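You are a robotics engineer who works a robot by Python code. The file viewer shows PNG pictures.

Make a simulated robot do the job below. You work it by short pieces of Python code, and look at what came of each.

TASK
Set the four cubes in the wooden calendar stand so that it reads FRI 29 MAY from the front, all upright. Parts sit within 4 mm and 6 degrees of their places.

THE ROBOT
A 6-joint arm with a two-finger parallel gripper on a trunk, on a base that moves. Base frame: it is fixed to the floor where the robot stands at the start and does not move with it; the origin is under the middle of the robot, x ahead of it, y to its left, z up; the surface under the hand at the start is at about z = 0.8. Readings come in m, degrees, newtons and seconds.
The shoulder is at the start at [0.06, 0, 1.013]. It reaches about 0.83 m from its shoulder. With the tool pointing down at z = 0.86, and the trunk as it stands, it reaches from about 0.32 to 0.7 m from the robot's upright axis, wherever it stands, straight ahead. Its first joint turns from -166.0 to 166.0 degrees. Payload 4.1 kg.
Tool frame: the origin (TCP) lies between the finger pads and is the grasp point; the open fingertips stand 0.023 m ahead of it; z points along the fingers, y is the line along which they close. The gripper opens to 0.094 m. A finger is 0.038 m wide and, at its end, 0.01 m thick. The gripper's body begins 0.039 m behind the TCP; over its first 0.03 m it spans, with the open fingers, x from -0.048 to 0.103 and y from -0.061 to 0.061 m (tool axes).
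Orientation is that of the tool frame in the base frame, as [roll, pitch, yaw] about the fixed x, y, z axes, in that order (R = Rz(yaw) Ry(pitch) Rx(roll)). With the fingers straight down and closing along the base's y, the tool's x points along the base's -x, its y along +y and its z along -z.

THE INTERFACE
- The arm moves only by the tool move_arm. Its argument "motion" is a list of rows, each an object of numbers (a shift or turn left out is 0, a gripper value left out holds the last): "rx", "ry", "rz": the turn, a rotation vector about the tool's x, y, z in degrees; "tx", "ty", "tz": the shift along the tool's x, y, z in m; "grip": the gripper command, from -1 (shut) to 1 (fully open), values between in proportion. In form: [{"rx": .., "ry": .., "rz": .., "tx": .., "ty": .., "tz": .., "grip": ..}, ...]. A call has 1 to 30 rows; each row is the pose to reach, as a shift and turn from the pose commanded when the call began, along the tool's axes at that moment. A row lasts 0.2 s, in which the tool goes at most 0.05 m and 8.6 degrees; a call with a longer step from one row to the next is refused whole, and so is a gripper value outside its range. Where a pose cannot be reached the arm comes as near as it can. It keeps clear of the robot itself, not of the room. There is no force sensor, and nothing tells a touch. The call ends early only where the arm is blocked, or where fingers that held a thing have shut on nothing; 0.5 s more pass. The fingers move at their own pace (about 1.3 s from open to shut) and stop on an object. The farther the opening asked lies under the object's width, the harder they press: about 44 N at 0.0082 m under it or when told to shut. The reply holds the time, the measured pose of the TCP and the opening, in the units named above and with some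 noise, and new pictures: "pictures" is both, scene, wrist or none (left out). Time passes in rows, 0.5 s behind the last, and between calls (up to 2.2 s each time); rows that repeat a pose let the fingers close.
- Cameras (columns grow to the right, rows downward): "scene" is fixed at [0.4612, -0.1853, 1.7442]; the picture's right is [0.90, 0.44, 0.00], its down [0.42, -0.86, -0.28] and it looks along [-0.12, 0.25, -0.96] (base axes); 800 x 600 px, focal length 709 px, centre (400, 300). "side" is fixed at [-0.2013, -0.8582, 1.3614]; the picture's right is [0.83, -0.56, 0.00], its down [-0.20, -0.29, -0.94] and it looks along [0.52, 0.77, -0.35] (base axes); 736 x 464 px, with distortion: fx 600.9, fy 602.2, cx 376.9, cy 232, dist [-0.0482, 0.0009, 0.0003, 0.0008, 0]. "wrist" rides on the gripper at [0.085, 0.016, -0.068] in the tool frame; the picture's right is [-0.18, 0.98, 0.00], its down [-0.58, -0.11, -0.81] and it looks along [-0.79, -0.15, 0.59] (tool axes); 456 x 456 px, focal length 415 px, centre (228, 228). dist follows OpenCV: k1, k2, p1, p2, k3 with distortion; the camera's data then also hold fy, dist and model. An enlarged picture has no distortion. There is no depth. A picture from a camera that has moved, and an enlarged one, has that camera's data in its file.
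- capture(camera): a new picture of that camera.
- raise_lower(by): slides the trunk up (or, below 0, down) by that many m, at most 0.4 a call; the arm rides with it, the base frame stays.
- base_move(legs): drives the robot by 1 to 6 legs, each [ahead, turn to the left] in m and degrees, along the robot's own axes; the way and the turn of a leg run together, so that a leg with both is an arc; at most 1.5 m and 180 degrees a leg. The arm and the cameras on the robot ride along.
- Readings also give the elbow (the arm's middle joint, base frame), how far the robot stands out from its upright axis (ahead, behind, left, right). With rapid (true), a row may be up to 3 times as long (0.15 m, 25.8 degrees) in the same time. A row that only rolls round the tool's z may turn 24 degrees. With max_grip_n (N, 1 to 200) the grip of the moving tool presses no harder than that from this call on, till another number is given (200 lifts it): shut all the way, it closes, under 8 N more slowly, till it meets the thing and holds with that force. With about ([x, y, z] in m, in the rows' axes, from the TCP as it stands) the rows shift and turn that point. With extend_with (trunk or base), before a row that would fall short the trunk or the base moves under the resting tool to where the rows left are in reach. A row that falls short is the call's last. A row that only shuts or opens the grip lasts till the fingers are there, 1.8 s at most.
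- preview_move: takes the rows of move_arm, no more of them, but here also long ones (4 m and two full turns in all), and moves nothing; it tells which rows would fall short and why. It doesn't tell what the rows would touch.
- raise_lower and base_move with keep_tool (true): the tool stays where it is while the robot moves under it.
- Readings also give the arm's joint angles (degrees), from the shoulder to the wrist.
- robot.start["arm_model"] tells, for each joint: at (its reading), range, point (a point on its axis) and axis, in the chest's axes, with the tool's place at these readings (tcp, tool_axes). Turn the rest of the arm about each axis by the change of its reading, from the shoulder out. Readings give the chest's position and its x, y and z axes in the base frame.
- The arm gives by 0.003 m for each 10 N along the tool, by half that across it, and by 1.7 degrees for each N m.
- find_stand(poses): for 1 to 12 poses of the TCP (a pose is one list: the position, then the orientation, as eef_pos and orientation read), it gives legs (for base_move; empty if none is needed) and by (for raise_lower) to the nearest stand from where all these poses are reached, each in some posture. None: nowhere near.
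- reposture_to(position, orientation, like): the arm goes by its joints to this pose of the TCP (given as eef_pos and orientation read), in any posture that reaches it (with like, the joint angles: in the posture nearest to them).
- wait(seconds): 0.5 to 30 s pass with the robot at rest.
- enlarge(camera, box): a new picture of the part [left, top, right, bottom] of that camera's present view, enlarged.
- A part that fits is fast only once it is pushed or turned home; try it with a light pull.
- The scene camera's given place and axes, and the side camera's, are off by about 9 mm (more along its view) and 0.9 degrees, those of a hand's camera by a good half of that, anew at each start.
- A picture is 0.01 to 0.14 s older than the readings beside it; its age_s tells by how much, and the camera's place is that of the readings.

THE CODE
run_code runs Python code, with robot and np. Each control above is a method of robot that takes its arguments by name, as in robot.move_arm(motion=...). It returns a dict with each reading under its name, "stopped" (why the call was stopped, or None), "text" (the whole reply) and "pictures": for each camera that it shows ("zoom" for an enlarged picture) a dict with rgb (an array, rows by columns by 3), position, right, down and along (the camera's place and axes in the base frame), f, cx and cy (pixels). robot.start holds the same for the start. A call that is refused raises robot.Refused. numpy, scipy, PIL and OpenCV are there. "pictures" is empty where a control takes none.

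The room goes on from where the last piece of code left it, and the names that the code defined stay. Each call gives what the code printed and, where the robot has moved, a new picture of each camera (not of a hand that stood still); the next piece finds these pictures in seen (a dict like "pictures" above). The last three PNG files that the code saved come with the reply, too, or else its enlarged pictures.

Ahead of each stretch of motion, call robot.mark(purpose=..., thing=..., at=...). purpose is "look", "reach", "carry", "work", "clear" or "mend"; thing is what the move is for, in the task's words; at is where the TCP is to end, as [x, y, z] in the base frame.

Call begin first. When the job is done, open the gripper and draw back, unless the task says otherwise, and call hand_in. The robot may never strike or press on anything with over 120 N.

Request:
begin()

```text
The code runs in /workdir/runs/start0.
clock: 0.0
eef_pos: [0.3556, 0.0159, 1.1068]
orientation: [180.0, 0.0, 180.0]
width: 0.0938
joint angles: [-3.2, -14.1, 0.0, 117.1, 0.0, 77.0, 3.2]
elbow: [0.0163, -0.0037, 1.3246]
trunk travel left (down, up): [-0.443, 0.147]
robot x, y, heading: [-0.0019, -0.0024, -0.1]
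stands out: [0.403, 0.255, 0.274, 0.268]
chest position: [0.0001, 0.0003, 1.0123]
chest axes: [[1.0, 0.0, 0.0], [0.0, 1.0, -0.0001], [0.0, 0.0001, 1.0]]
at 0 s; pictures: scene, wrist, side
```

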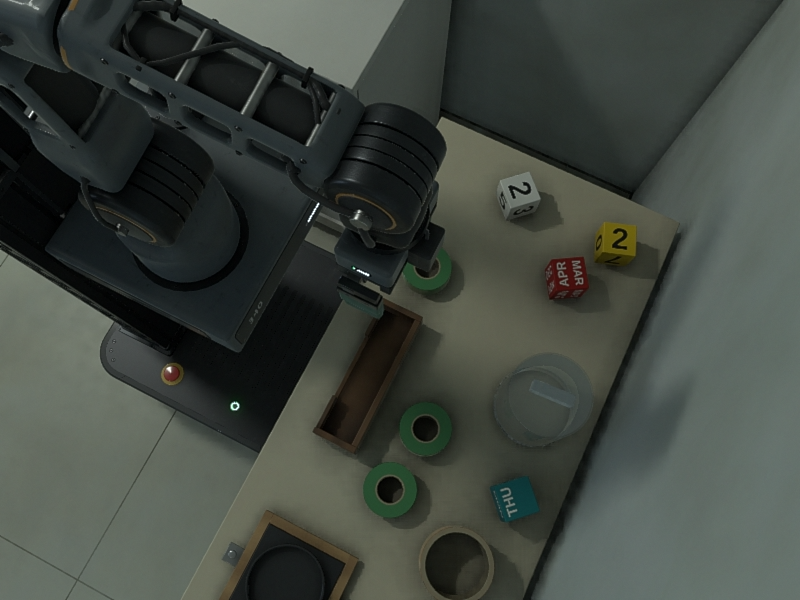

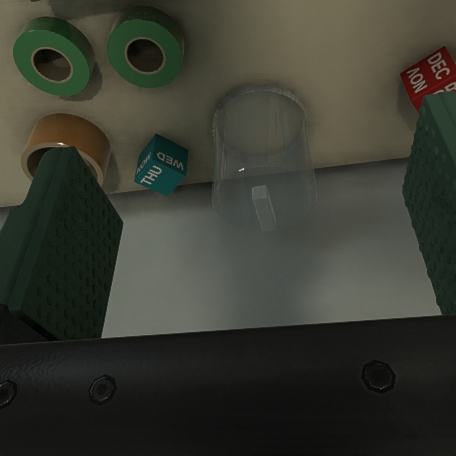

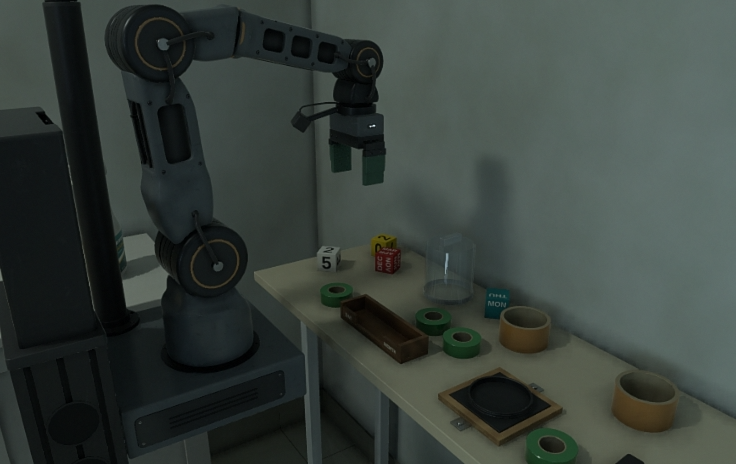

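```python
import json, cv2
from PIL import Image
print({k:v for k,v in robot.start.items() if k not in('pictures',)})
def sv(r,name,cam='zoom'):
    p=r['pictures'][cam]; Image.fromarray(p['rgb']).save(name); return p
z1=sv(robot.enlarge(camera='scene',box=[485,160,655,310]),'a.png')
z2=sv(robot.enlarge(camera='scene',box=[290,290,460,460]),'b.png')
z3=sv(robot.enlarge(camera='scene',box=[465,455,565,545]),'c.png')
print({k:v for k,v in z1.items() if k!='rgb'}, z1['rgb'].shape)
```

```text
{'stopped': None, 'text': 'clock: 0.0\neef_pos: [0.3556, 0.0159, 1.1068]\norientation: [180.0, 0.0, 180.0]\nwidth: 0.0938\njoint angles: [-3.2, -14.1, 0.0, 117.1, 0.0, 77.0, 3.2]\nelbow: [0.0163, -0.0037, 1.3246]\ntrunk travel left (down, up): [-0.443, 0.147]\nrobot x, y, heading: [-0.0019, -0.0024, -0.1]\nstands out: [0.403, 0.255, 0.274, 0.268]\nchest position: [0.0001, 0.0003, 1.0123]\nchest axes: [[1.0, 0.0, 0.0], [0.0, 1.0, -0.0001], [0.0, 0.0001, 1.0]]', 'clock': 0.0, 'eef_pos': [0.3556, 0.0159, 1.1068], 'orientation': [180.0, 0.0, 180.0], 'width': 0.0938, 'joint angles': [-3.2, -14.1, 0.0, 117.1, 0.0, 77.0, 3.2], 'elbow': [0.0163, -0.0037, 1.3246], 'trunk travel left (down, up)': [-0.443, 0.147], 'robot x, y, heading': [-0.0019, -0.0024, -0.1], 'stands out': [0.403, 0.255, 0.274, 0.268], 'chest position': [0.0001, 0.0003, 1.0123], 'chest axes': [[1.0, 0.0, 0.0], [0.0, 1.0, -0.0001], [0.0, 0.0001, 1.0]], 'arm_model': {'at': [-3.16, -14.09, 0.0, 117.05, 0.0, 77.03, 3.16], 'range': [[-164.0, 164.0], [-84.0, 118.0], [0.0, 0.0], [2.0, 147.0], [-164.0, 164.0], [-115.0, 115.0], [-172.0, 172.0]], 'point': [[0.06, -0.0001, -0.1608], [0.06, -0.0001, 0.0001], [0.0373, -0.0013, 0.0909], [0.0193, -0.0023, 0.3117], [0.1323, 0.0039, 0.3228], [0.3551, 0.0162, 0.2714], [0.3551, 0.0162, 0.2014]],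 'axis': [[0.0, 0.0001, -1.0], [-0.0552, 0.9985, 0.0001], [0.0, 0.0, 0.0], [-0.0552, 0.9985, 0.0001], [0.973, 0.0538, -0.2244], [-0.0552, 0.9985, 0.0], [0.0, 0.0, -1.0]], 'slides': [False, False, False, False, False, False, False], 'tcp': [0.3551, 0.0162, 0.0944], 'tool_axes': [[-1.0, -0.0001, 0.0], [-0.0001, 1.0, 0.0], [0.0, 0.0, -1.0]]}}
{'position': array([ 0.4612, -0.1853,  1.7442]), 'right': array([0.8975, 0.4409, 0.    ]), 'down': array([ 0.423 , -0.8609, -0.2827]), 'along': array([-0.1246,  0.2537, -0.9592]), 'f': 2837.5, 'cx': -280.0, 'cy': 560.0, 'age_s': 0.078} (600, 800, 3)
at 0 s; pictures: a.png, b.png, c.png
```

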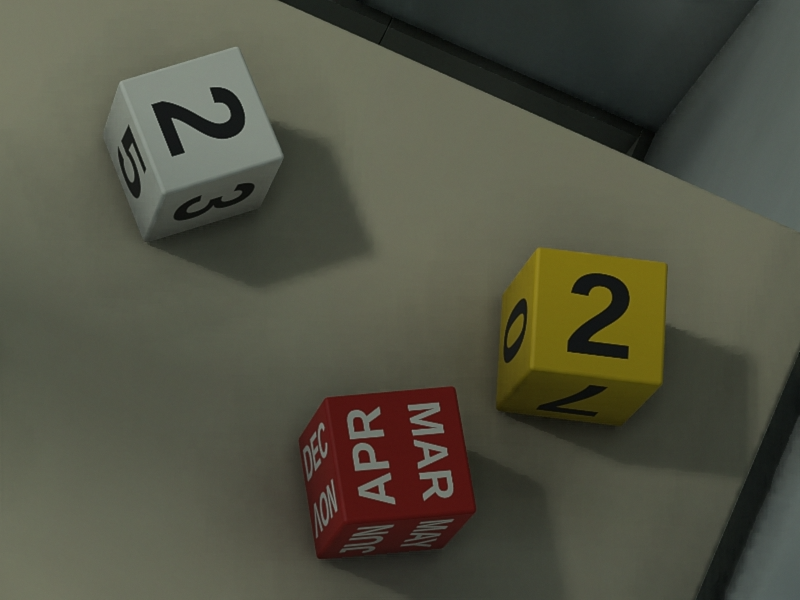

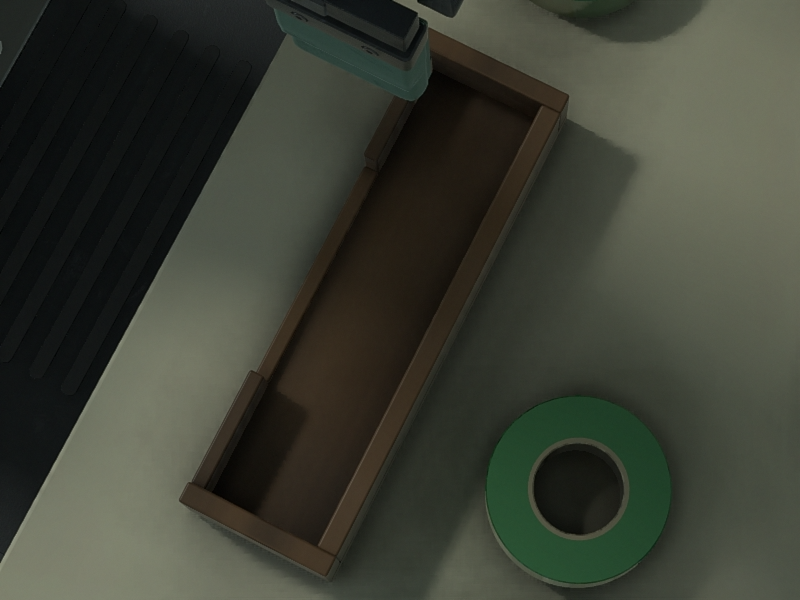

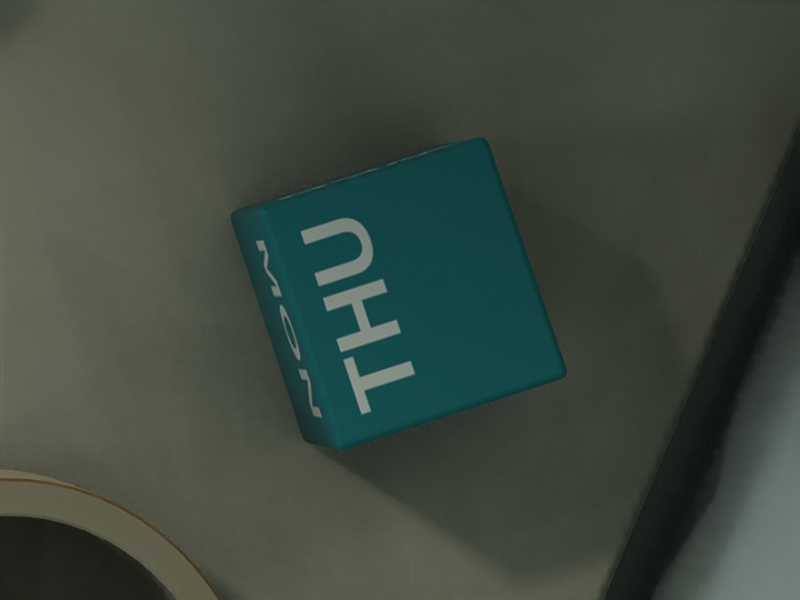

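```python
s1=sv(robot.enlarge(camera='side',box=[305,220,415,290]),'a.png')
s2=sv(robot.enlarge(camera='side',box=[320,285,445,365]),'b.png')
s3=sv(robot.enlarge(camera='side',box=[450,275,545,335]),'c.png')
print({k:v for k,v in s1.items() if k!='rgb'}, s1['rgb'].shape)
```

```text
{'position': array([-0.2013, -0.8582,  1.3614]), 'right': array([ 0.8279, -0.5609,  0.    ]), 'down': array([-0.1982, -0.2926, -0.9355]), 'along': array([ 0.5247,  0.7744, -0.3534]), 'f': 3960.5, 'cx': 479.7, 'cy': 78.9, 'age_s': 0.086} (461, 736, 3)
at 0 s; pictures: a.png, b.png, c.png
```

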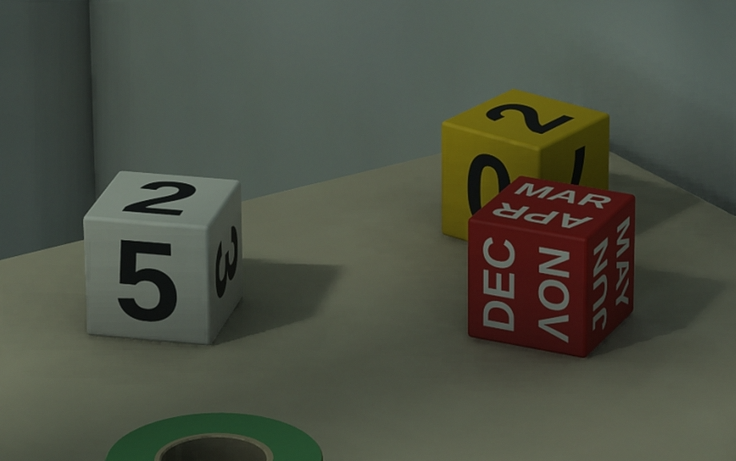

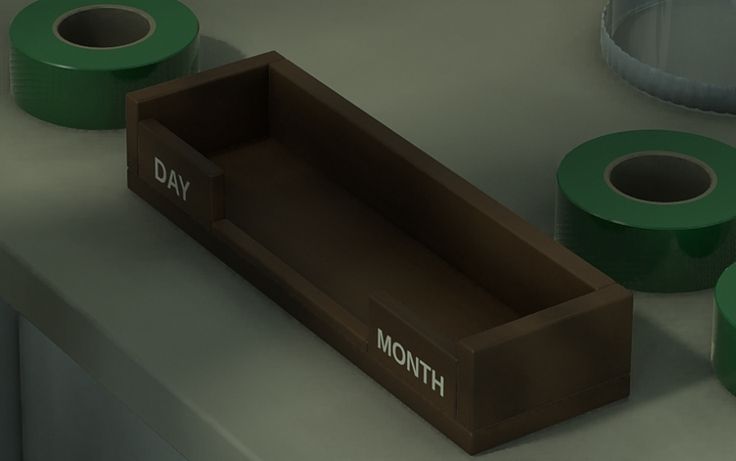

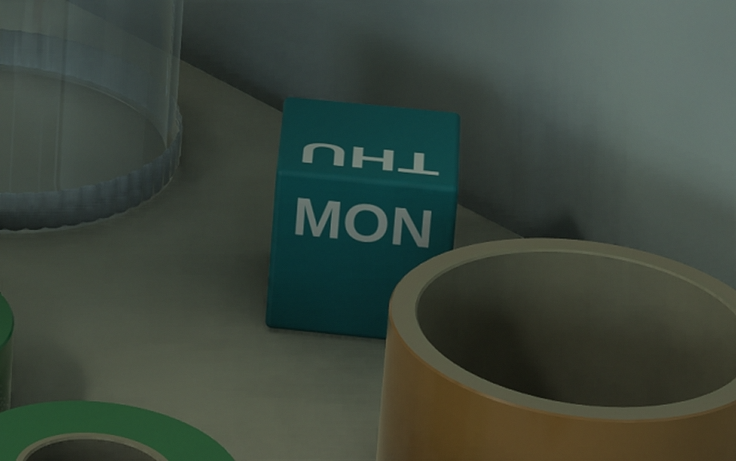

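```python
w1=sv(robot.enlarge(camera='wrist',box=[120,120,205,205]),'a.png')
w2=sv(robot.enlarge(camera='wrist',box=[370,30,456,116]),'b.png')
print({k:v for k,v in w1.items() if k!='rgb'}, w1['rgb'].shape)
```

```text
{'position': array([0.2695, 0.0326, 1.1765]), 'right': array([ 1.845e-01,  9.828e-01, -8.000e-04]), 'down': array([ 0.5817, -0.1086,  0.8061]), 'along': array([ 0.7923, -0.1492, -0.5916]), 'f': 2227.6, 'cx': 579.4, 'cy': 579.4, 'age_s': 0.027} (456, 456, 3)
at 0 s; pictures: a.png, b.png
```

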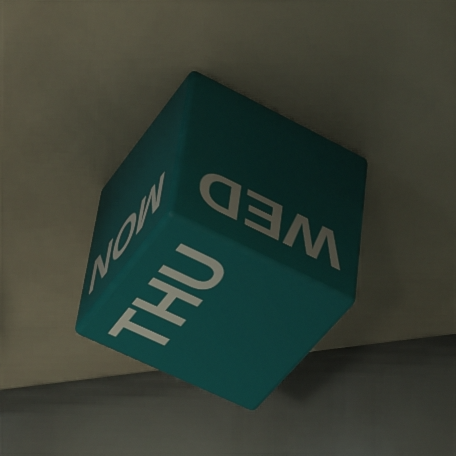

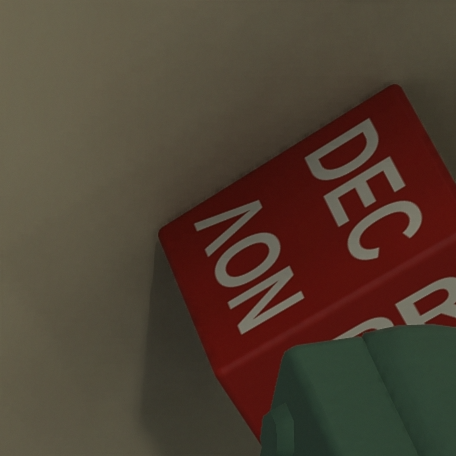

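```python
from scipy.spatial.transform import Rotation as Rot
from scipy.optimize import least_squares
np.set_printoptions(precision=4,suppress=True,linewidth=160)
def ray(p,uv):
    d=np.array(p['along'])+np.array(p['right'])*(uv[0]-p['cx'])/p['f']+np.array(p['down'])*(uv[1]-p['cy'])/p['f']
    return np.array(p['position']),d/np.linalg.norm(d)
def tri(*obs):
    A=np.zeros((3,3));b=np.zeros(3);rs=[]
    for p,uv in obs:
        o,d=ray(p,uv);M=np.eye(3)-np.outer(d,d);A+=M;b+=M@o;rs.append((M,o))
    X=np.linalg.solve(A,b);return X,[round(float(np.linalg.norm(M@(X-o))),4) for M,o in rs]
def onz(p,uv,z):
    o,d=ray(p,uv);return o+d*(z-o[2])/d[2]
def proj(p,X):
    X=np.asarray(X)-p['position'];z=X@p['along']
    return np.stack([p['cx']+p['f']*(X@p['right'])/z,p['cy']+p['f']*(X@p['down'])/z],-1)
print('white')
for a,b in [((120,81),(84,218)),((238,46),(119,171)),((284,157),(241,180)),((165,194),(208,226)),((146,241),(211,345))]: print(tri((z1,a),(s1,b)))
print('yellow')
for a,b in [((538,248),(442,122)),((667,262),(513,89)),((662,385),(610,112)),((531,371),(540,146))]: print(tri((z1,a),(s1,b)))
print('red')
for a,b in [((326,397),(468,216)),((455,386),(521,176)),((476,513),(635,194)),((346,524),(587,236)),((318,559),(585,358))]: print(tri((z1,a),(s1,b)))
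print('teal')
for a,b,c in [((263,205),(277,173),(171,213)),((487,137),(284,97),(355,302)),((568,375),(460,112),(255,411)),((341,449),(457,191),(75,331))]: print(tri((z3,a),(s3,b)),tri((z3,a),(w1,c)),tri((s3,b),(w1,c)))
print('stand')
for a,b in [((569,95),(275,51)),((336,560),(633,293)),((188,483),(474,349))]: print(tri((z2,a),(s2,b)))
sc=robot.start['pictures']['scene']
for n,uv,z in [('tbl corner',(681,222),.8),('tbl',(441,118),.8),('tbl back',(523,598),.8),('tbl front',(181,598),.8),('tbl front',(335,305),.8),('tape1',(428,268),.825),('tape2',(426,428),.825),('tape3',(390,488),.825),('brown',(457,566),.85),('jar',(533,404),.8)]: print(n,onz(sc,uv,z))
```

```text
white
(array([0.3948, 0.2738, 0.8308]), [0.0041, 0.0041])
(array([0.4265, 0.305 , 0.8306]), [0.0038, 0.0038])
(array([0.4579, 0.2726, 0.8308]), [0.0038, 0.0038])
(array([0.426 , 0.2412, 0.8315]), [0.0037, 0.0037])
(array([0.4258, 0.242 , 0.7863]), [0.0042, 0.0042])
yellow
(array([0.5499, 0.2808, 0.8298]), [0.0032, 0.0032])
(array([0.5921, 0.2959, 0.8291]), [0.0033, 0.0033])
(array([0.6062, 0.2523, 0.8305]), [0.0029, 0.0029])
(array([0.5639, 0.237 , 0.8314]), [0.0028, 0.0028])
red
(array([0.505 , 0.1969, 0.8317]), [0.0032, 0.0032])
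(array([0.5433, 0.2205, 0.8301]), [0.0035, 0.0035])
(array([0.5661, 0.1816, 0.8308]), [0.0027, 0.0027])
(array([0.5283, 0.1581, 0.8321]), [0.0029, 0.0029])
(array([0.528 , 0.1589, 0.786 ]), [0.0034, 0.0034])
teal
(array([ 0.5567, -0.1106,  0.8313]), [0.0031, 0.0031]) (array([ 0.5542, -0.1067,  0.8619]), [0.0051, 0.0051]) (array([ 0.5701, -0.1099,  0.8346]), [0.0093, 0.0093])
(array([ 0.589 , -0.0804,  0.8316]), [0.0025, 0.0025]) (array([ 0.5853, -0.078 ,  0.862 ]), [0.0048, 0.0048]) (array([ 0.6019, -0.0791,  0.8353]), [0.0095, 0.0095])
(array([ 0.6194, -0.1134,  0.8322]), [0.0028, 0.0028]) (array([ 0.6152, -0.1091,  0.8608]), [0.0053, 0.0053]) (array([ 0.6331, -0.1114,  0.8355]), [0.0092, 0.0092])
(array([ 0.5871, -0.1439,  0.8315]), [0.0028, 0.0028]) (array([ 0.5844, -0.1387,  0.86  ]), [0.0055, 0.0055]) (array([ 0.6004, -0.1425,  0.8349]), [0.0092, 0.0092])
stand
(array([0.3826, 0.0479, 0.8235]), [0.0038, 0.0038])
(array([ 0.3832, -0.1469,  0.8222]), [0.0054, 0.0054])
(array([ 0.323 , -0.1465,  0.8234]), [0.006, 0.006])
tbl corner [0.6488 0.3468 0.8   ]
tbl [0.2682 0.3472 0.8   ]
tbl back [ 0.644  -0.2129  0.8   ]
tbl front [ 0.265  -0.3991  0.8   ]
tbl front [0.261  0.0183 0.8   ]
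tape1 [0.3561 0.1157 0.825 ]
tape2 [ 0.4472 -0.0811  0.825 ]
tape3 [ 0.4388 -0.1681  0.825 ]
brown [ 0.5503 -0.2136  0.85  ]
jar [0.5609 0.013  0.8   ]
at 0 s; pictures: none, as the robot has not moved
```

```python
def bright(p,name,g=0.6,sc=1):
    a=(255*(p['rgb']/255.)**g).astype(np.uint8)
    if sc!=1: a=cv2.resize(a,None,fx=sc,fy=sc,interpolation=cv2.INTER_CUBIC)
    Image.fromarray(a).save(name)
def enl(cam,box): 
    r=robot.enlarge(camera=cam,box=[int(round(b)) for b in box]); p=r['pictures']['zoom']; p['cam']=cam; p['r']={k:v for k,v in r.items() if k not in('pictures','text')}; return p
def cap(cam):
    r=robot.capture(camera=cam); p=r['pictures'][cam]; p['cam']=cam; p['r']={k:v for k,v in r.items() if k not in('pictures','text')}; return p
g1=enl('scene',[320,205,470,325]);bright(g1,'a.png')
g2=enl('side',[300,105,420,195]);bright(g2,'b.png',sc=1.5)
g3=cap('wrist');bright(g3,'c.png',sc=2)
print(g3['r'],g3['position'])
```

```text
{'stopped': None, 'taken': ''} [0.2695 0.0326 1.1765]
at 0 s; pictures: a.png, b.png, c.png
```

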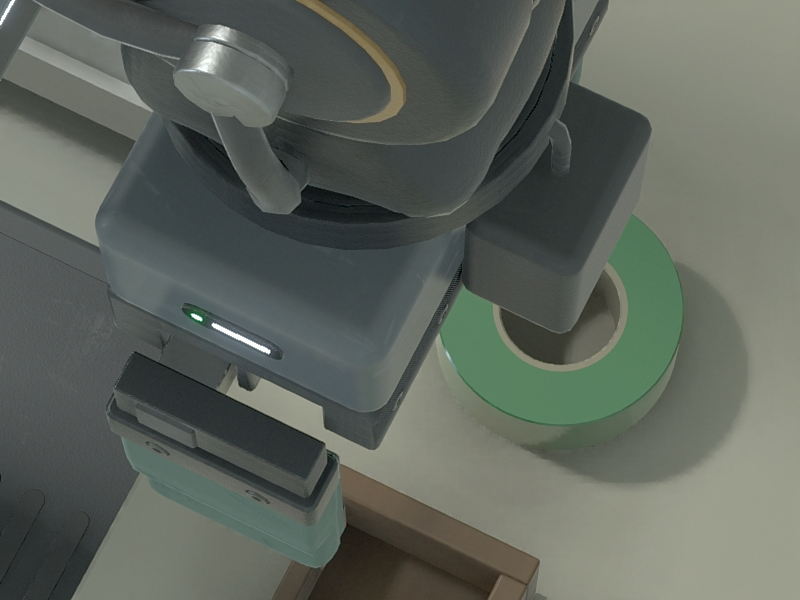

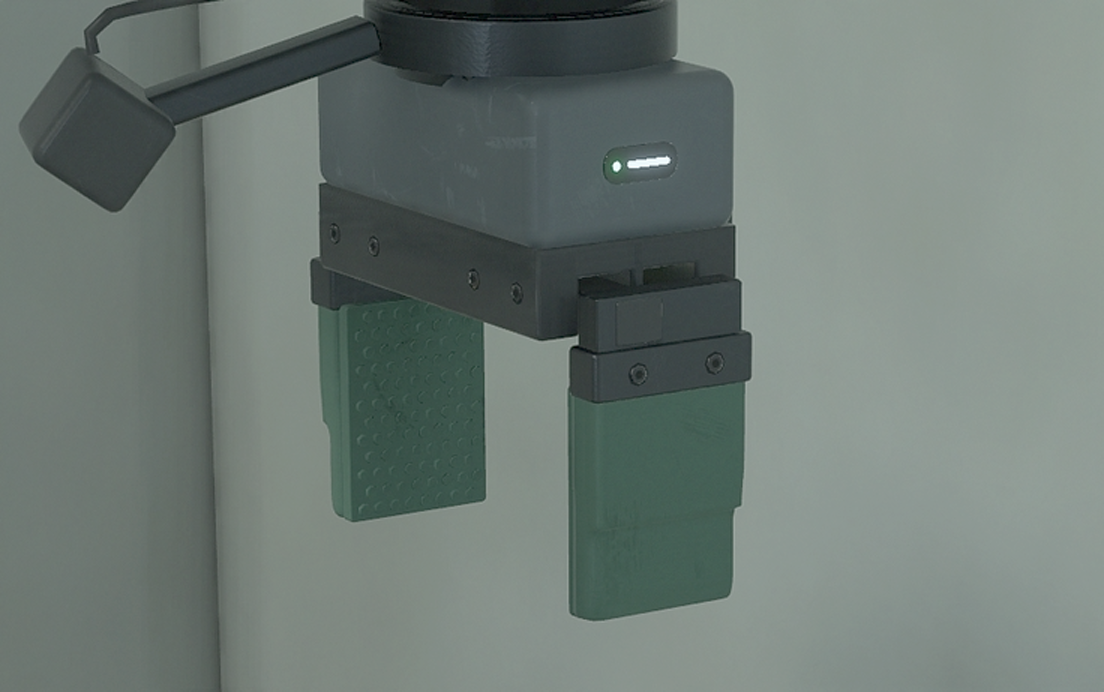

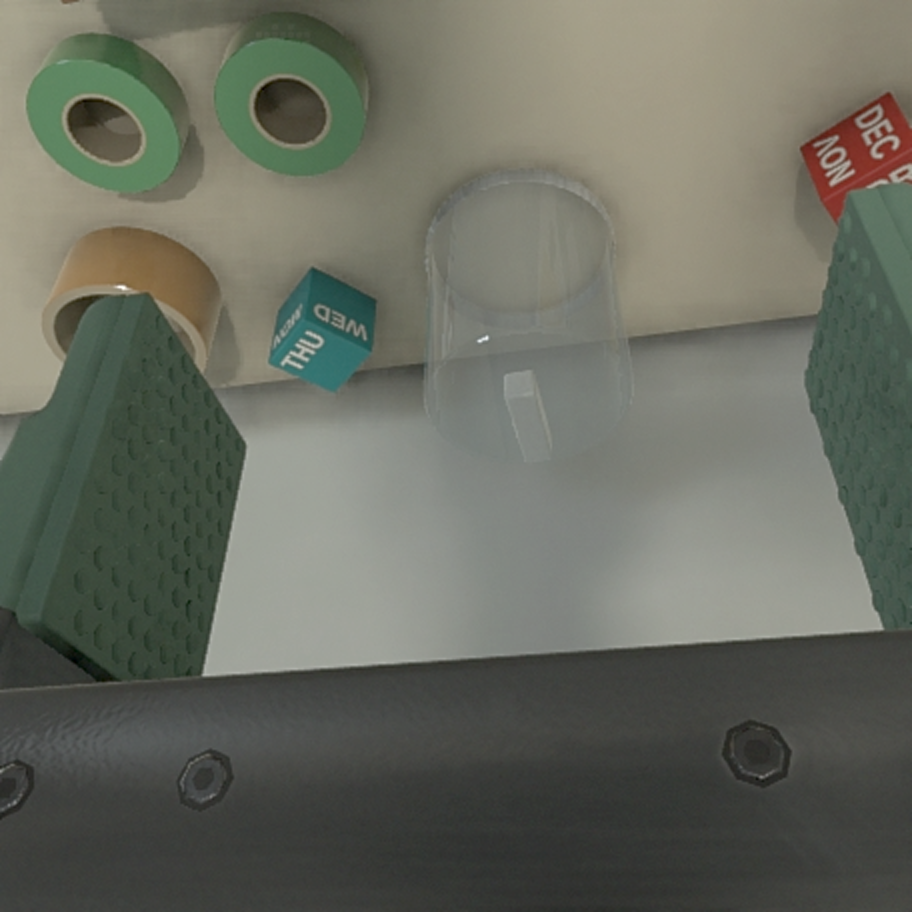

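```python
def poseof(r): return np.array(r['eef_pos']),Rot.from_euler('xyz',r['orientation'],degrees=True).as_matrix()
P0,R0=poseof(robot.start)
for p in (z1,z2,z3): p['cam']='scene'
for p in (s1,s2,s3): p['cam']='side'
for p in (w1,w2): p['cam']='wrist'
sc['cam']='scene'
def camR(p): 
    M=np.array([p['right'],p['down'],p['along']]).T; u,_,v=np.linalg.svd(M); return u@v
ws=robot.start['pictures']['wrist']
print(ws['position'],R0.T@(ws['position']-P0),R0.T@camR(ws)); print(w1['position'],w2['position'],g3['position'],camR(g3),camR(w2))
for i in range(4):
    c=cap('wrist');print(c['position'],c['along'],c['right'])
```

```text
[0.2695 0.0326 1.1765] [ 0.0861  0.0167 -0.0697] [[-0.1845 -0.5816 -0.7922]
 [ 0.9828 -0.1086 -0.1492]
 [ 0.0008 -0.8062  0.5917]]
[0.2695 0.0326 1.1765] [0.2695 0.0326 1.1765] [0.2695 0.0326 1.1765] [[ 0.1845  0.5816  0.7922]
 [ 0.9828 -0.1086 -0.1492]
 [-0.0008  0.8062 -0.5917]] [[ 0.1845  0.5816  0.7922]
 [ 0.9828 -0.1086 -0.1492]
 [-0.0008  0.8062 -0.5917]]
[0.2695 0.0326 1.1765] [ 0.7923 -0.1492 -0.5916] [ 0.1845  0.9828 -0.0008]
[0.2695 0.0326 1.1765] [ 0.7923 -0.1492 -0.5916] [ 0.1845  0.9828 -0.0008]
[0.2695 0.0326 1.1765] [ 0.7923 -0.1492 -0.5916] [ 0.1845  0.9828 -0.0008]
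[0.2695 0.0326 1.1765] [ 0.7923 -0.1492 -0.5916] [ 0.1845  0.9828 -0.0008]
at 0 s; pictures: none, as the robot has not moved
```

```python
PAR={}; PRI={}
def par(n,v,s=None):
    PAR[n]=np.array(v,float).ravel()
    if s is not None: PRI[n]=(PAR[n].copy(),np.ones(len(PAR[n]))*s)
d9=np.radians(.9)/1.4
par('scene',np.zeros(6),[.006,.006,.012,d9,d9,d9]);par('side',np.zeros(6),[.006,.006,.012,d9,d9,d9]);par('wrist',np.zeros(6),[.004,.004,.006,d9*.6,d9*.6,d9*.6])
par('zt',[.8],.02);par('s',[.045],.003)
def cor(p,P=None):
    P=P or PAR;d=P[p['cam']];R=camR(p);R2=R@Rot.from_rotvec(d[3:]).as_matrix()
    q=dict(p);q['position']=np.array(p['position'])+R@d[:3];q['right'],q['down'],q['along']=R2.T;return q
def Rz(a): return Rot.from_euler('z',a,degrees=True).as_matrix()
def Rx(a): return Rot.from_euler('x',a,degrees=True).as_matrix()
def Ry(a): return Rot.from_euler('y',a,degrees=True).as_matrix()
def cubept(n,sg): 
    sg=np.array(sg,float)
    return lambda P: np.array([P[n][0],P[n][1],P['zt'][0]+P['s'][0]/2])+Rz(P[n][2])@(sg*(P['s'][0]/2-.0005))
OBS=[]
def ob(p,uv,fn,sig=.0005,sc=1): OBS.append((p,(np.array(uv,float)+.5)/sc,fn,sig))
par('white',[.426,.273,44]);par('yellow',[.578,.266,19]);par('red',[.535,.189,31]);par('teal',[.588,-.112,43])
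for sg,a,b in [((-1,1,1),(120,81),(84,218)),((1,1,1),(238,46),(119,171)),((1,-1,1),(284,157),(241,180)),((-1,-1,1),(165,194),(208,226)),((-1,-1,-1),(146,241),(211,345)),((-1,1,-1),(102,132),(87,335)),((1,-1,-1),(259,207),(242,297))]:
    ob(z1,a,cubept('white',sg));ob(s1,b,cubept('white',sg))
for sg,a,b in [((-1,1,1),(538,248),(442,122)),((1,1,1),(667,262),(513,89)),((1,-1,1),(662,385),(610,112)),((-1,-1,1),(531,371),(540,146)),((-1,1,-1),(503,292),(442,233))]:
    ob(z1,a,cubept('yellow',sg));ob(s1,b,cubept('yellow',sg))
ob(z1,(496,410),cubept('yellow',(-1,-1,-1)));ob(z1,(620,425),cubept('yellow',(1,-1,-1)))
for sg,a,b in [((-1,1,1),(326,397),(468,216)),((1,1,1),(455,386),(521,176)),((1,-1,1),(476,513),(635,194)),((-1,-1,1),(346,524),(587,236)),((-1,-1,-1),(318,559),(585,358)),((-1,1,-1),(298,437),(468,337))]:
    ob(z1,a,cubept('red',sg));ob(s1,b,cubept('red',sg))
ob(w2,(158,231),cubept('red',(-1,-1,-1)));ob(w2,(398,83),cubept('red',(-1,1,-1)));ob(w2,(216,377),cubept('red',(-1,-1,1)),.001)
for sg,a,b,c in [((-1,1,1),(263,205),(277,173),(171,213)),((1,1,1),(487,137),(284,97),(355,302)),((1,-1,1),(568,375),(460,112),(255,411)),((-1,-1,1),(341,449),(457,191),(75,331)),((-1,1,-1),(230,213),(266,327),(193,70))]:
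    ob(z3,a,cubept('teal',sg));ob(s3,b,cubept('teal',sg));ob(w1,c,cubept('teal',sg))
ob(w1,(367,161),cubept('teal',(1,1,-1)));ob(w1,(102,190),cubept('teal',(-1,-1,-1)))
def toolpt(P_,R_,v): return (lambda P: P_+R_@np.array(v(P) if callable(v) else v))
par('fin',[.0185,.0469,.023],[.0007,.0004,.0007])
def fin(sx,sy): return lambda P: P['fin']*[sx,sy,1]
for uv,sx,sy in [((149,294),1,-1),((246,445),-1,-1),((848,194),1,1),((805,378),-1,1)]: ob(g3,uv,toolpt(P0,R0,fin(sx,sy)),sc=2)
for uv,sx,sy in [((353,521),1,1),((486,499),-1,1),((570,612),1,-1)]: ob(g2,uv,toolpt(P0,R0,fin(sx,sy)),sc=1.5)
par('rs',[.025,.025,.045,-.045],.02)
for p,uv,i,sy,k in [(g3,(205,780),1,-1,2),(g3,(757,752),1,1,2),(g3,(5,788),2,-1,2),(g2,(474,279),1,-1,1.5),(g2,(374,245),1,1,1.5),(g2,(516,293),2,-1,1.5),(g2,(334,232),2,1,1.5)]:
    ob(p,uv,toolpt(P0,R0,lambda P,i=i,sy=sy:[P['rs'][0],sy*P['rs'][i],P['rs'][3]]),sc=k)
par('fs',[.01,-.062,-.03],.02)
for p,uv,sx,k in [(g1,(157,447),1,1),(g1,(258,495),-1,1),(g2,(638,373),1,1.5),(g2,(715,363),-1,1.5)]: ob(p,uv,toolpt(P0,R0,lambda P,sx=sx:P['fs']*[sx,1,1]),sc=k)
par('led',[.005,-.05,-.07],.03)
ob(g1,(197,316),toolpt(P0,R0,lambda P:P['led']));ob(g2,(616,166),toolpt(P0,R0,lambda P:P['led']),sc=1.5)
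# stand: centre x,y,yaw, half depth, half length, height
par('stand',[.353,-.05,0,.03,.098,.036])
def standpt(sg): return lambda P: np.array([P['stand'][0],P['stand'][1],P['zt'][0]])+Rz(P['stand'][2])@(np.array(sg)*P['stand'][3:6])
for p,uv,sg in [(z2,(569,95),(1,1,1)),(s2,(275,51),(1,1,1)),(z2,(328,577),(1,-1,1)),(s2,(633,293),(1,-1,1)),(z2,(179,500),(-1,-1,1)),(s2,(474,349),(-1,-1,1)),(s2,(126,94),(-1,1,1)),(s2,(473,455),(-1,-1,0)),(s2,(629,396),(1,-1,0)),(s2,(128,187),(-1,1,0))]: ob(p,uv,standpt(sg))
def solve(show=True):
    names=list(PAR);sz=[len(PAR[n]) for n in names];off=np.cumsum([0]+sz)
    def un(x): return {n:x[off[i]:off[i+1]] for i,n in enumerate(names)}
    def res(x):
        P=un(x);out=[];cc={}
        for p,uv,fn,sig in OBS:
            if id(p) not in cc: cc[id(p)]=cor(p,P)
            q=cc[id(p)];X=fn(P);z=(X-q['position'])@q['along'];out+=list((proj(q,X)-uv)*z/q['f']/sig)
        for n,(m,s) in PRI.items(): out+=list((P[n]-m)/s)
        return np.array(out)
    r=least_squares(res,np.concatenate([PAR[n] for n in names]),x_scale='jac',loss='soft_l1',f_scale=2)
    sd=np.sqrt(np.diag(np.linalg.pinv(r.jac.T@r.jac)));PAR.update(un(r.x));S=un(sd)
    e=np.linalg.norm(r.fun[:2*len(OBS)].reshape(-1,2),axis=1)
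    if show:
        for n in names: print(n,PAR[n],'+-',S[n])
    print('rms',np.sqrt((e**2).mean()),[(i,OBS[i][0]['cam'],OBS[i][1],round(e[i],1)) for i in np.where(e>2.5)[0]])
solve()
```

```text
scene [ 0.0002 -0.0011  0.0038 -0.0119  0.0078 -0.0043] +- [0.002  0.0018 0.0051 0.0023 0.003  0.0032]
side [ 0.0034 -0.003   0.0104  0.0067  0.0032 -0.0028] +- [0.0034 0.0016 0.0079 0.0012 0.0031 0.0017]
wrist [-0.0062 -0.0048  0.      0.0033 -0.0018 -0.0028] +- [0.0004 0.0007 0.001  0.0017 0.003  0.0026]
zt [0.8005] +- [0.0025]
s [0.0449] +- [0.0003]
white [ 0.4344  0.2614 44.4716] +- [0.0014 0.0023 0.3606]
yellow [ 0.5836  0.2554 19.0829] +- [0.0023 0.0023 0.3788]
red [ 0.5423  0.18   31.4658] +- [0.0019 0.0017 0.3701]
teal [ 0.5949 -0.1154 43.2533] +- [0.002  0.0014 0.3215]
fin [0.0182 0.0471 0.0229] +- [0.0003 0.0003 0.0007]
rs [ 0.0263  0.0212  0.0389 -0.0474] +- [0.0005 0.0004 0.0006 0.0009]
fs [ 0.01   -0.0612 -0.032 ] +- [0.0003 0.0009 0.0009]
led [ 0.0066 -0.0478 -0.0741] +- [0.0005 0.0011 0.0011]
stand [ 0.3624 -0.0565 -0.1348  0.0295  0.098   0.0354] +- [0.0007 0.0011 0.219  0.0003 0.0008 0.0005]
rms 0.7916591812805762 []
at 0 s; pictures: none, as the robot has not moved
```

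```python
t1=enl('scene',[300,385,400,460]);bright(t1,'a.png',.5)
t2=enl('scene',[350,290,450,365]);bright(t2,'b.png',.5)
t3=enl('side',[332,292,440,364]);bright(t3,'c.png',.5,1.5)
```

```text
at 0 s; pictures: a.png, b.png, c.png
```

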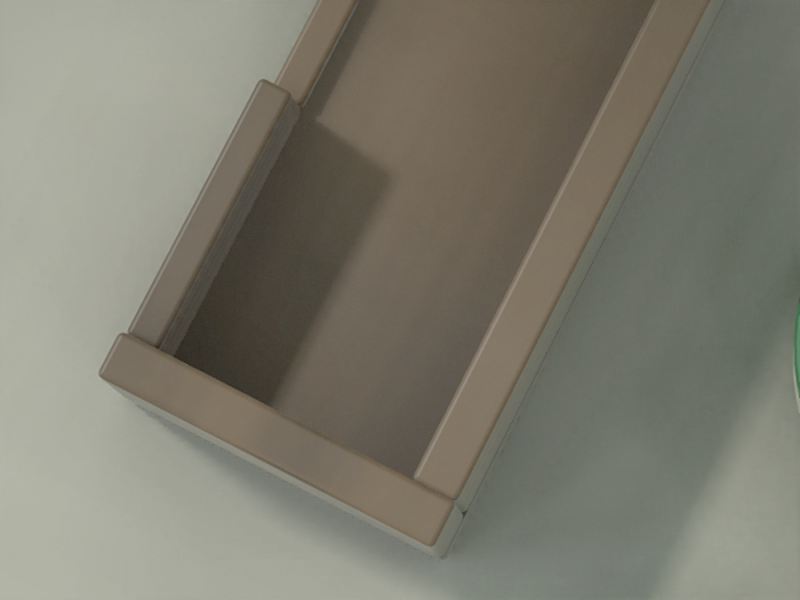

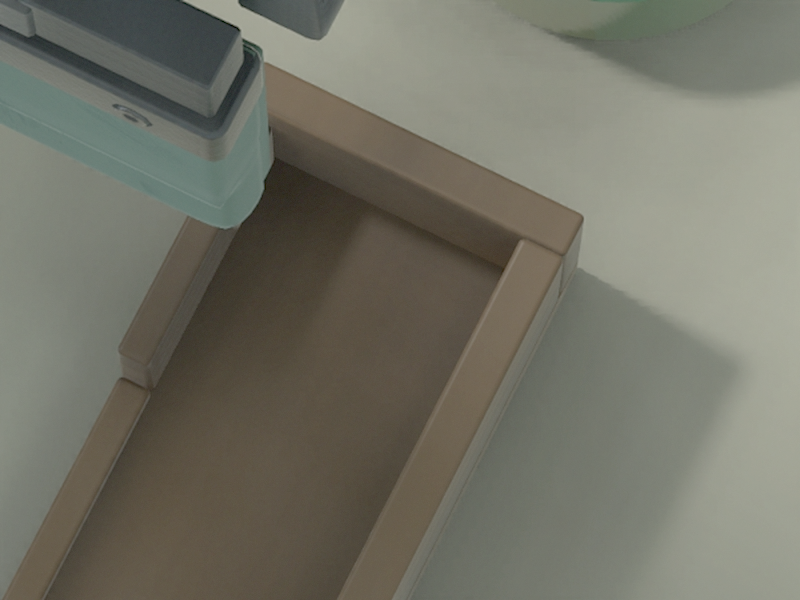

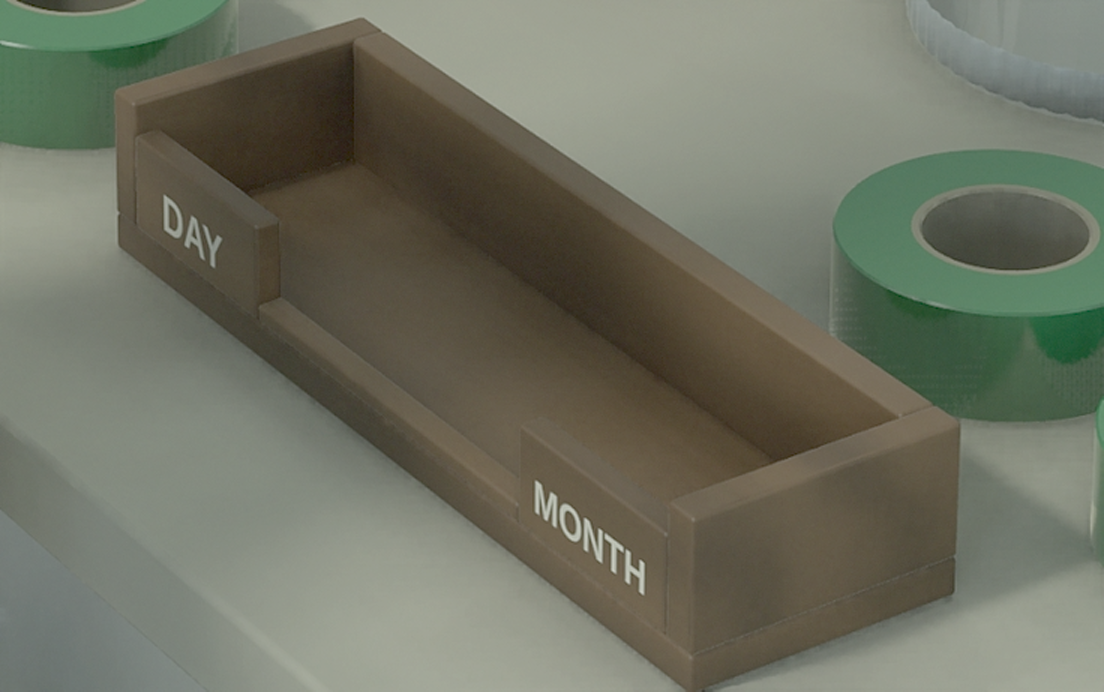

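```python
T1,T2,T3=cor(t1),cor(t2),cor(t3)
def k(uv,s=1.5): return (np.array(uv)+.5)/s
print('in back right top',tri((T1,(414,479)),(T3,k((897,417)))))
print('out back right',tri((T1,(434,548)),(T3,k((960,424)))))
print('out front right',tri((T1,(99,375)),(T3,k((692,520)))))
print('in front right top(outer x)',tri((T1,(121,333)),(T3,k((667,501)))))
print('in back left top',tri((T2,(522,238)),(T3,k((353,41)))))
print('out back left',tri((T2,(584,216)),(T3,k((362,16)))))
print('month plate',tri((T1,(261,79)),(T3,k((520,427)))),tri((T1,(290,93)),(T3,k((542,419)))))
print('day plate',tri((T2,(118,350)),(T3,k((257,228)))),tri((T2,(147,364)),(T3,k((279,221)))))
print('lip',tri((T2,(121,378)),(T3,k((259,306)))),tri((T2,(150,391)),(T3,k((280,298)))))
def onx(p,uv,x):
    o,d=ray(p,uv);return o+d*(x-o[0])/d[0]
print('floor',onx(T3,k((355,162)),.386),onx(T3,k((693,656)),.3325),onx(T3,k((955,556)),.3925),onx(T3,k((955,594)),.3925))
SC=cor(sc)
for n,uv,z in [('tbl corner',(681,222),.8),('tbl',(441,118),.8),('tbl back',(523,598),.8),('tbl front',(181,598),.8),('tbl front',(335,305),.8),('tape1',(428,268),.825),('tape2',(426,428),.825),('tape3',(390,488),.825),('brown',(457,566),.85),('jar',(533,404),.8)]: print(n,onz(SC,uv,z))
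j1=enl('scene',[470,335,630,455]);bright(j1,'a.png')
j2=enl('side',[400,215,560,360]);bright(j2,'b.png',sc=1.5)
j3=cap('scene');bright(j3,'c.png',.5,1.5)
```

```text
in back right top (array([ 0.3836, -0.1468,  0.8356]), [0.0004, 0.0004])
out back right (array([ 0.3914, -0.1549,  0.8356]), [0.0003, 0.0003])
out front right (array([ 0.332 , -0.1546,  0.8356]), [0.0002, 0.0002])
in front right top(outer x) (array([ 0.332 , -0.1473,  0.8358]), [0.0003, 0.0003])
in back left top (array([0.3845, 0.0337, 0.8358]), [0.0, 0.0])
out back left (array([0.392 , 0.0415, 0.8362]), [0.0001, 0.0001])
month plate (array([ 0.3322, -0.1015,  0.8284]), [0.0, 0.0]) (array([ 0.3374, -0.1013,  0.8283]), [0.0001, 0.0001])
day plate (array([ 0.3327, -0.0114,  0.8286]), [0.0001, 0.0001]) (array([ 0.3379, -0.0113,  0.8285]), [0.0, 0.0])
lip (array([ 0.3328, -0.0121,  0.8118]), [0.0001, 0.0001]) (array([ 0.338 , -0.0118,  0.8118]), [0.0003, 0.0003])
floor [0.386  0.0354 0.807 ] [ 0.3325 -0.1546  0.8082] [ 0.3925 -0.1531  0.8071] [ 0.3925 -0.1535  0.7994]
tbl corner [0.6584 0.3403 0.8   ]
tbl [0.2806 0.3372 0.8   ]
tbl back [ 0.6555 -0.2169  0.8   ]
tbl front [ 0.2778 -0.4029  0.8   ]
tbl front [0.2736 0.012  0.8   ]
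tape1 [0.3674 0.1091 0.825 ]
tape2 [ 0.4583 -0.0858  0.825 ]
tape3 [ 0.4501 -0.1724  0.825 ]
brown [ 0.561  -0.2174  0.85  ]
jar [0.5717 0.0081 0.8   ]
at 0 s; pictures: a.png, b.png, c.png
```

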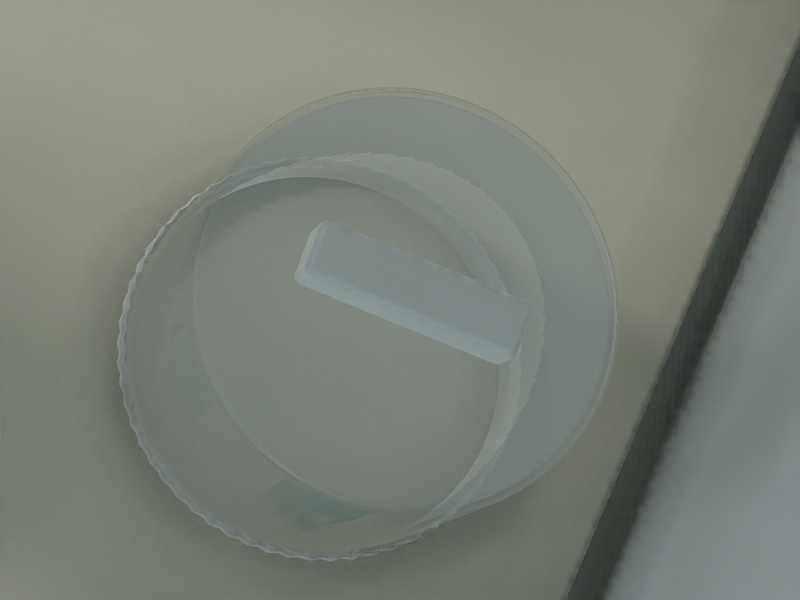

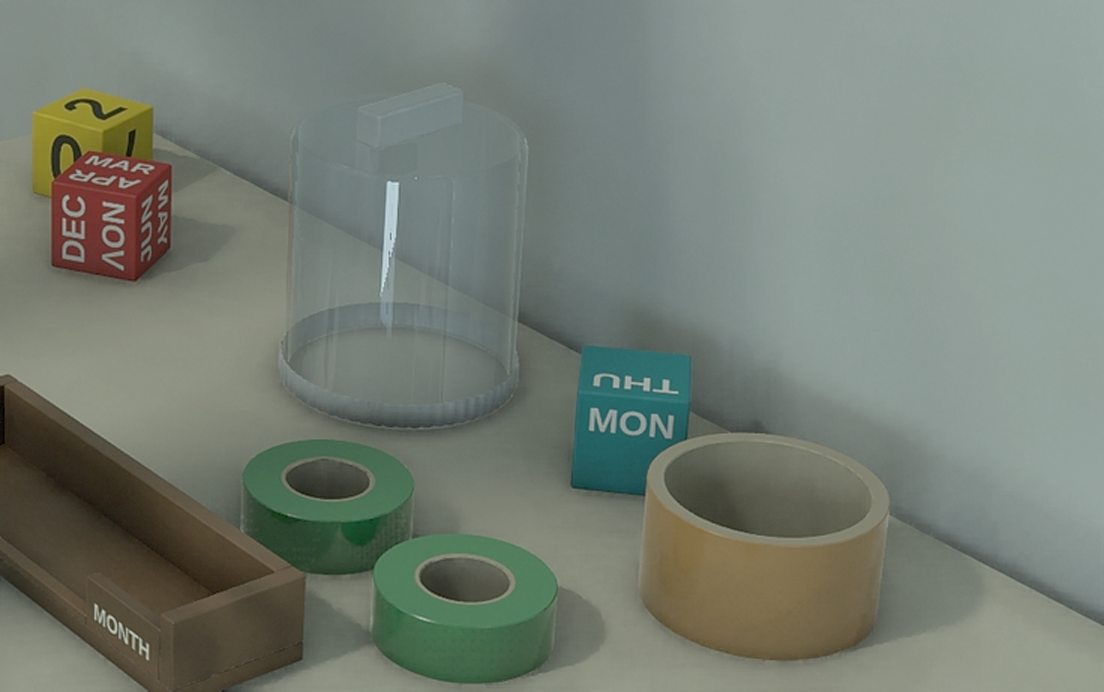

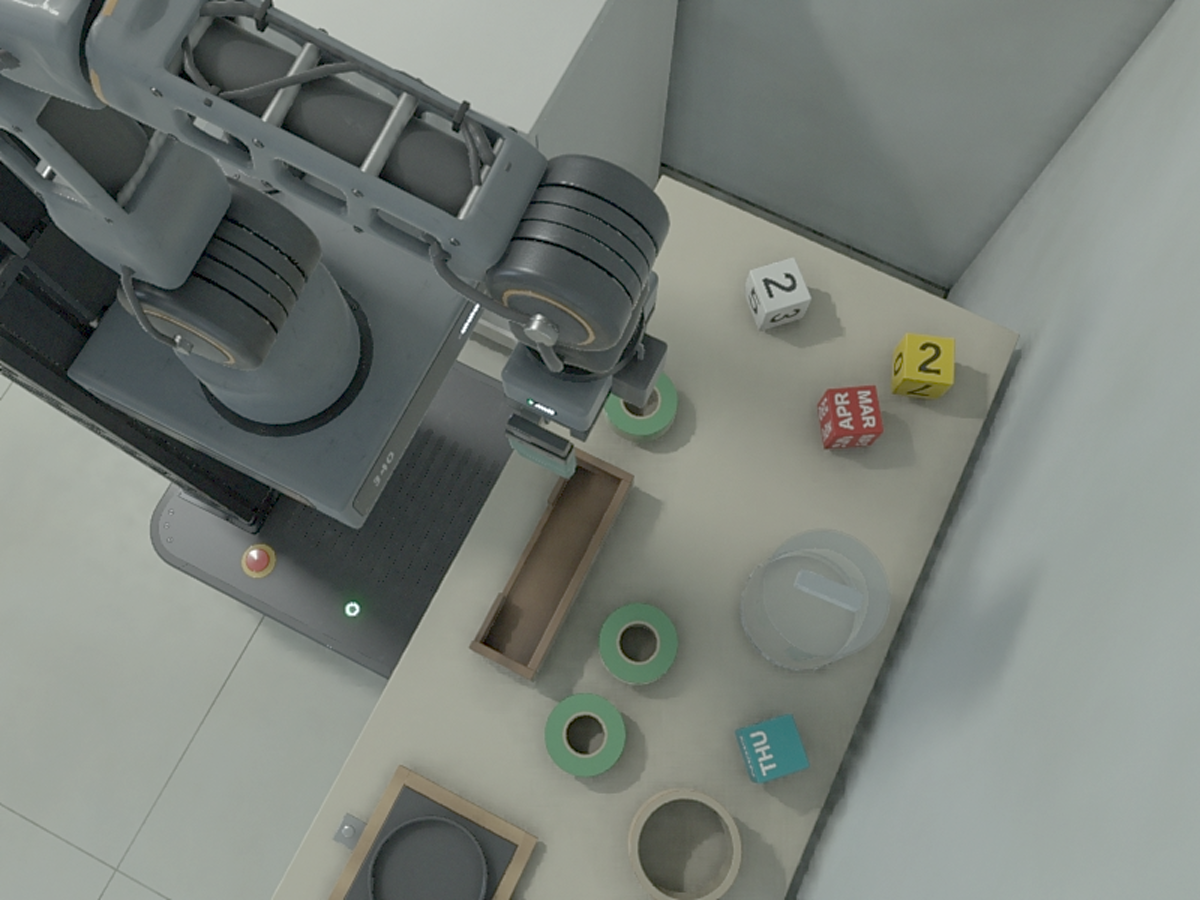

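```python
J3=cor(j3);print('room corner',onz(J3,k((948,292)),0.0),onz(J3,k((948,292)),0.06))
J1,J2=cor(j1),cor(j2)
print('jar handle',tri((J1,(303,268)),(J2,k((376,118)))),tri((J1,(512,352)),(J2,k((462,90)))),'jar base',onz(J1,(331,356),.806),onz(J1,(118,356),.806))
SD=cor(enl('side',[200,0,500,190]))
am=robot.start['arm_model'];AT=np.array(am['at']);PT=np.array(am['point']);AX=np.array(am['axis']);RG=np.array(am['range']);JJ=[0,1,3,4,5,6]
CH=np.array(robot.start['chest position'])
def fk(q,ch=None):
    ch=CH if ch is None else ch
    R=np.eye(3);t=np.zeros(3);pts={}
    for j,a in zip(JJ,q):
        pts[j]=(R@PT[j]+t+ch,R@AX[j])
        Rj=Rot.from_rotvec(AX[j]/np.linalg.norm(AX[j])*np.radians(a-AT[j])).as_matrix()
        t=R@(PT[j]-Rj@PT[j])+t;R=R@Rj
    return R@np.array(am['tcp'])+t+ch,R@np.array(am['tool_axes']).T,pts
def ik(P,R,q0,ch=None):
    def f(q):
        p,r,_=fk(q,ch);return np.r_[(p-P)*1000,np.degrees(Rot.from_matrix(r@R.T).as_rotvec())*3]
    r=least_squares(f,np.clip(q0,RG[JJ,0]+.01,RG[JJ,1]-.01),bounds=(RG[JJ,0],RG[JJ,1]));return r.x,np.linalg.norm(r.fun)
def toolR(z,x):
    z=np.array(z,float);z/=np.linalg.norm(z);x=np.array(x,float);x-=z*(x@z);x/=np.linalg.norm(x);return np.array([x,np.cross(z,x),z]).T
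RD=toolR([0,0,-1],[-1,0,0])
def TR(yaw,tilt): return Rz(yaw)@Ry(-tilt)@RD   # tilt>0: fingers point ahead along yaw, camera underneath
def eul(R): return Rot.from_matrix(R).as_euler('xyz',degrees=True)
Q0=AT[JJ]
for phi in (45,50,55):
    Rp=TR(44.5,-phi);Rq=TR(0,90-phi);off=np.array([.005,0,.015])
    Pp=np.array([.4344,.2614,.8225])-Rp@off;Pq=np.array([.361,-.034,.830])-Rq@off
    print(phi,'pick',ik(Pp,Rp,Q0))
    for d in ([0,0,-.16],[0,0,-.2],[0,0,-.25],[-.1,0,0]): print('   place',d,ik(Pq,Rq,Q0,CH+d))
    print(robot.find_stand(poses=[list(Pq)+list(eul(Rq))])['text'])
    print(robot.find_stand(poses=[list(Pq)+list(eul(Rq)),list(Pp)+list(eul(Rp))])['text'])
```

```text
room corner [0.6834 0.8003 0.    ] [0.6757 0.7664 0.06  ]
jar handle (array([ 0.5469, -0.0035,  0.9307]), [0.0001, 0.0001]) (array([ 0.5973, -0.0004,  0.9318]), [0.0003, 0.0003]) jar base [0.5759 0.0061 0.806 ] [ 0.5256 -0.0188  0.806 ]
45 pick (array([-37.141 ,  64.0513,  60.577 ,  -5.2731, 100.0864,  -6.1387]), np.float64(1.2668133695795049e-11))
   place [0, 0, -0.16] (array([ 11.5818, -23.6555, 147.    ,  22.8811,  21.7052, -30.7811]), np.float64(32.7370232936758))
   place [0, 0, -0.2] (array([ 11.4699, -31.1941, 147.    ,  19.6268,  24.7405, -26.6257]), np.float64(15.332898496895101))
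   place [0, 0, -0.25] (array([ 11.4658, -37.3882, 144.2621,  16.4663,  29.7132, -22.5542]), np.float64(2.2617177829080488e-13))
   place [-0.1, 0, 0] (array([  7.2618,  22.5043, 143.2707,  -9.9946, -30.9406,   3.4529]), np.float64(1.4333874899811715e-13))
legs: [[-0.075, 0.0]]
by: 0.1
legs: None
by: None
50 pick (array([-37.2742,  68.0563,  54.9817,  -5.7665, 106.6505,  -6.3119]), np.float64(2.5305732959361243e-13))
   place [0, 0, -0.16] (array([ 10.7093, -23.7006, 147.    ,  17.6457,  23.2714, -25.1367]), np.float64(21.184904207716375))
   place [0, 0, -0.2] (array([ 10.6809, -31.0947, 147.    ,  15.5595,  26.3266, -22.3364]), np.float64(3.786167259778331))
   place [0, 0, -0.25] (array([ 10.6847, -34.9572, 141.0708,  11.9987,  34.9591, -18.0997]), np.float64(2.416852824477596e-13))
   place [-0.1, 0, 0] (array([  6.9385,  21.2116, 141.1355, -11.6519, -22.5709,   5.4621]), np.float64(9.341342371037625e-14))
legs: [[-0.075, 0.0]]
by: 0.0
legs: None
by: None
55 pick (array([-37.3895,  72.3043,  49.0155,  -6.3344, 113.3377,  -6.6065]), np.float64(2.3923123604989876e-13))
   place [0, 0, -0.16] (array([  9.9549, -23.636 , 147.    ,  13.568 ,  24.9595, -20.7456]), np.float64(9.630898396830224))
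   place [0, 0, -0.2] (array([  9.9583, -29.4518, 144.8726,  11.2761,  30.4606, -17.9301]), np.float64(3.72470254809878e-11))
   place [0, 0, -0.25] (array([  9.9566, -32.3448, 137.8849,   8.8354,  40.1925, -14.949 ]), np.float64(1.3369012114101052e-13))
   place [-0.1, 0, 0] (array([  6.6224,  20.4946, 138.6796, -15.2932, -14.4982,   9.4029]), np.float64(1.150290909113845e-13))
legs: [[-0.075, 0.0]]
by: 0.0
legs: None
by: None
at 0 s; pictures: scene, wrist, side, 023_zoom.png
```

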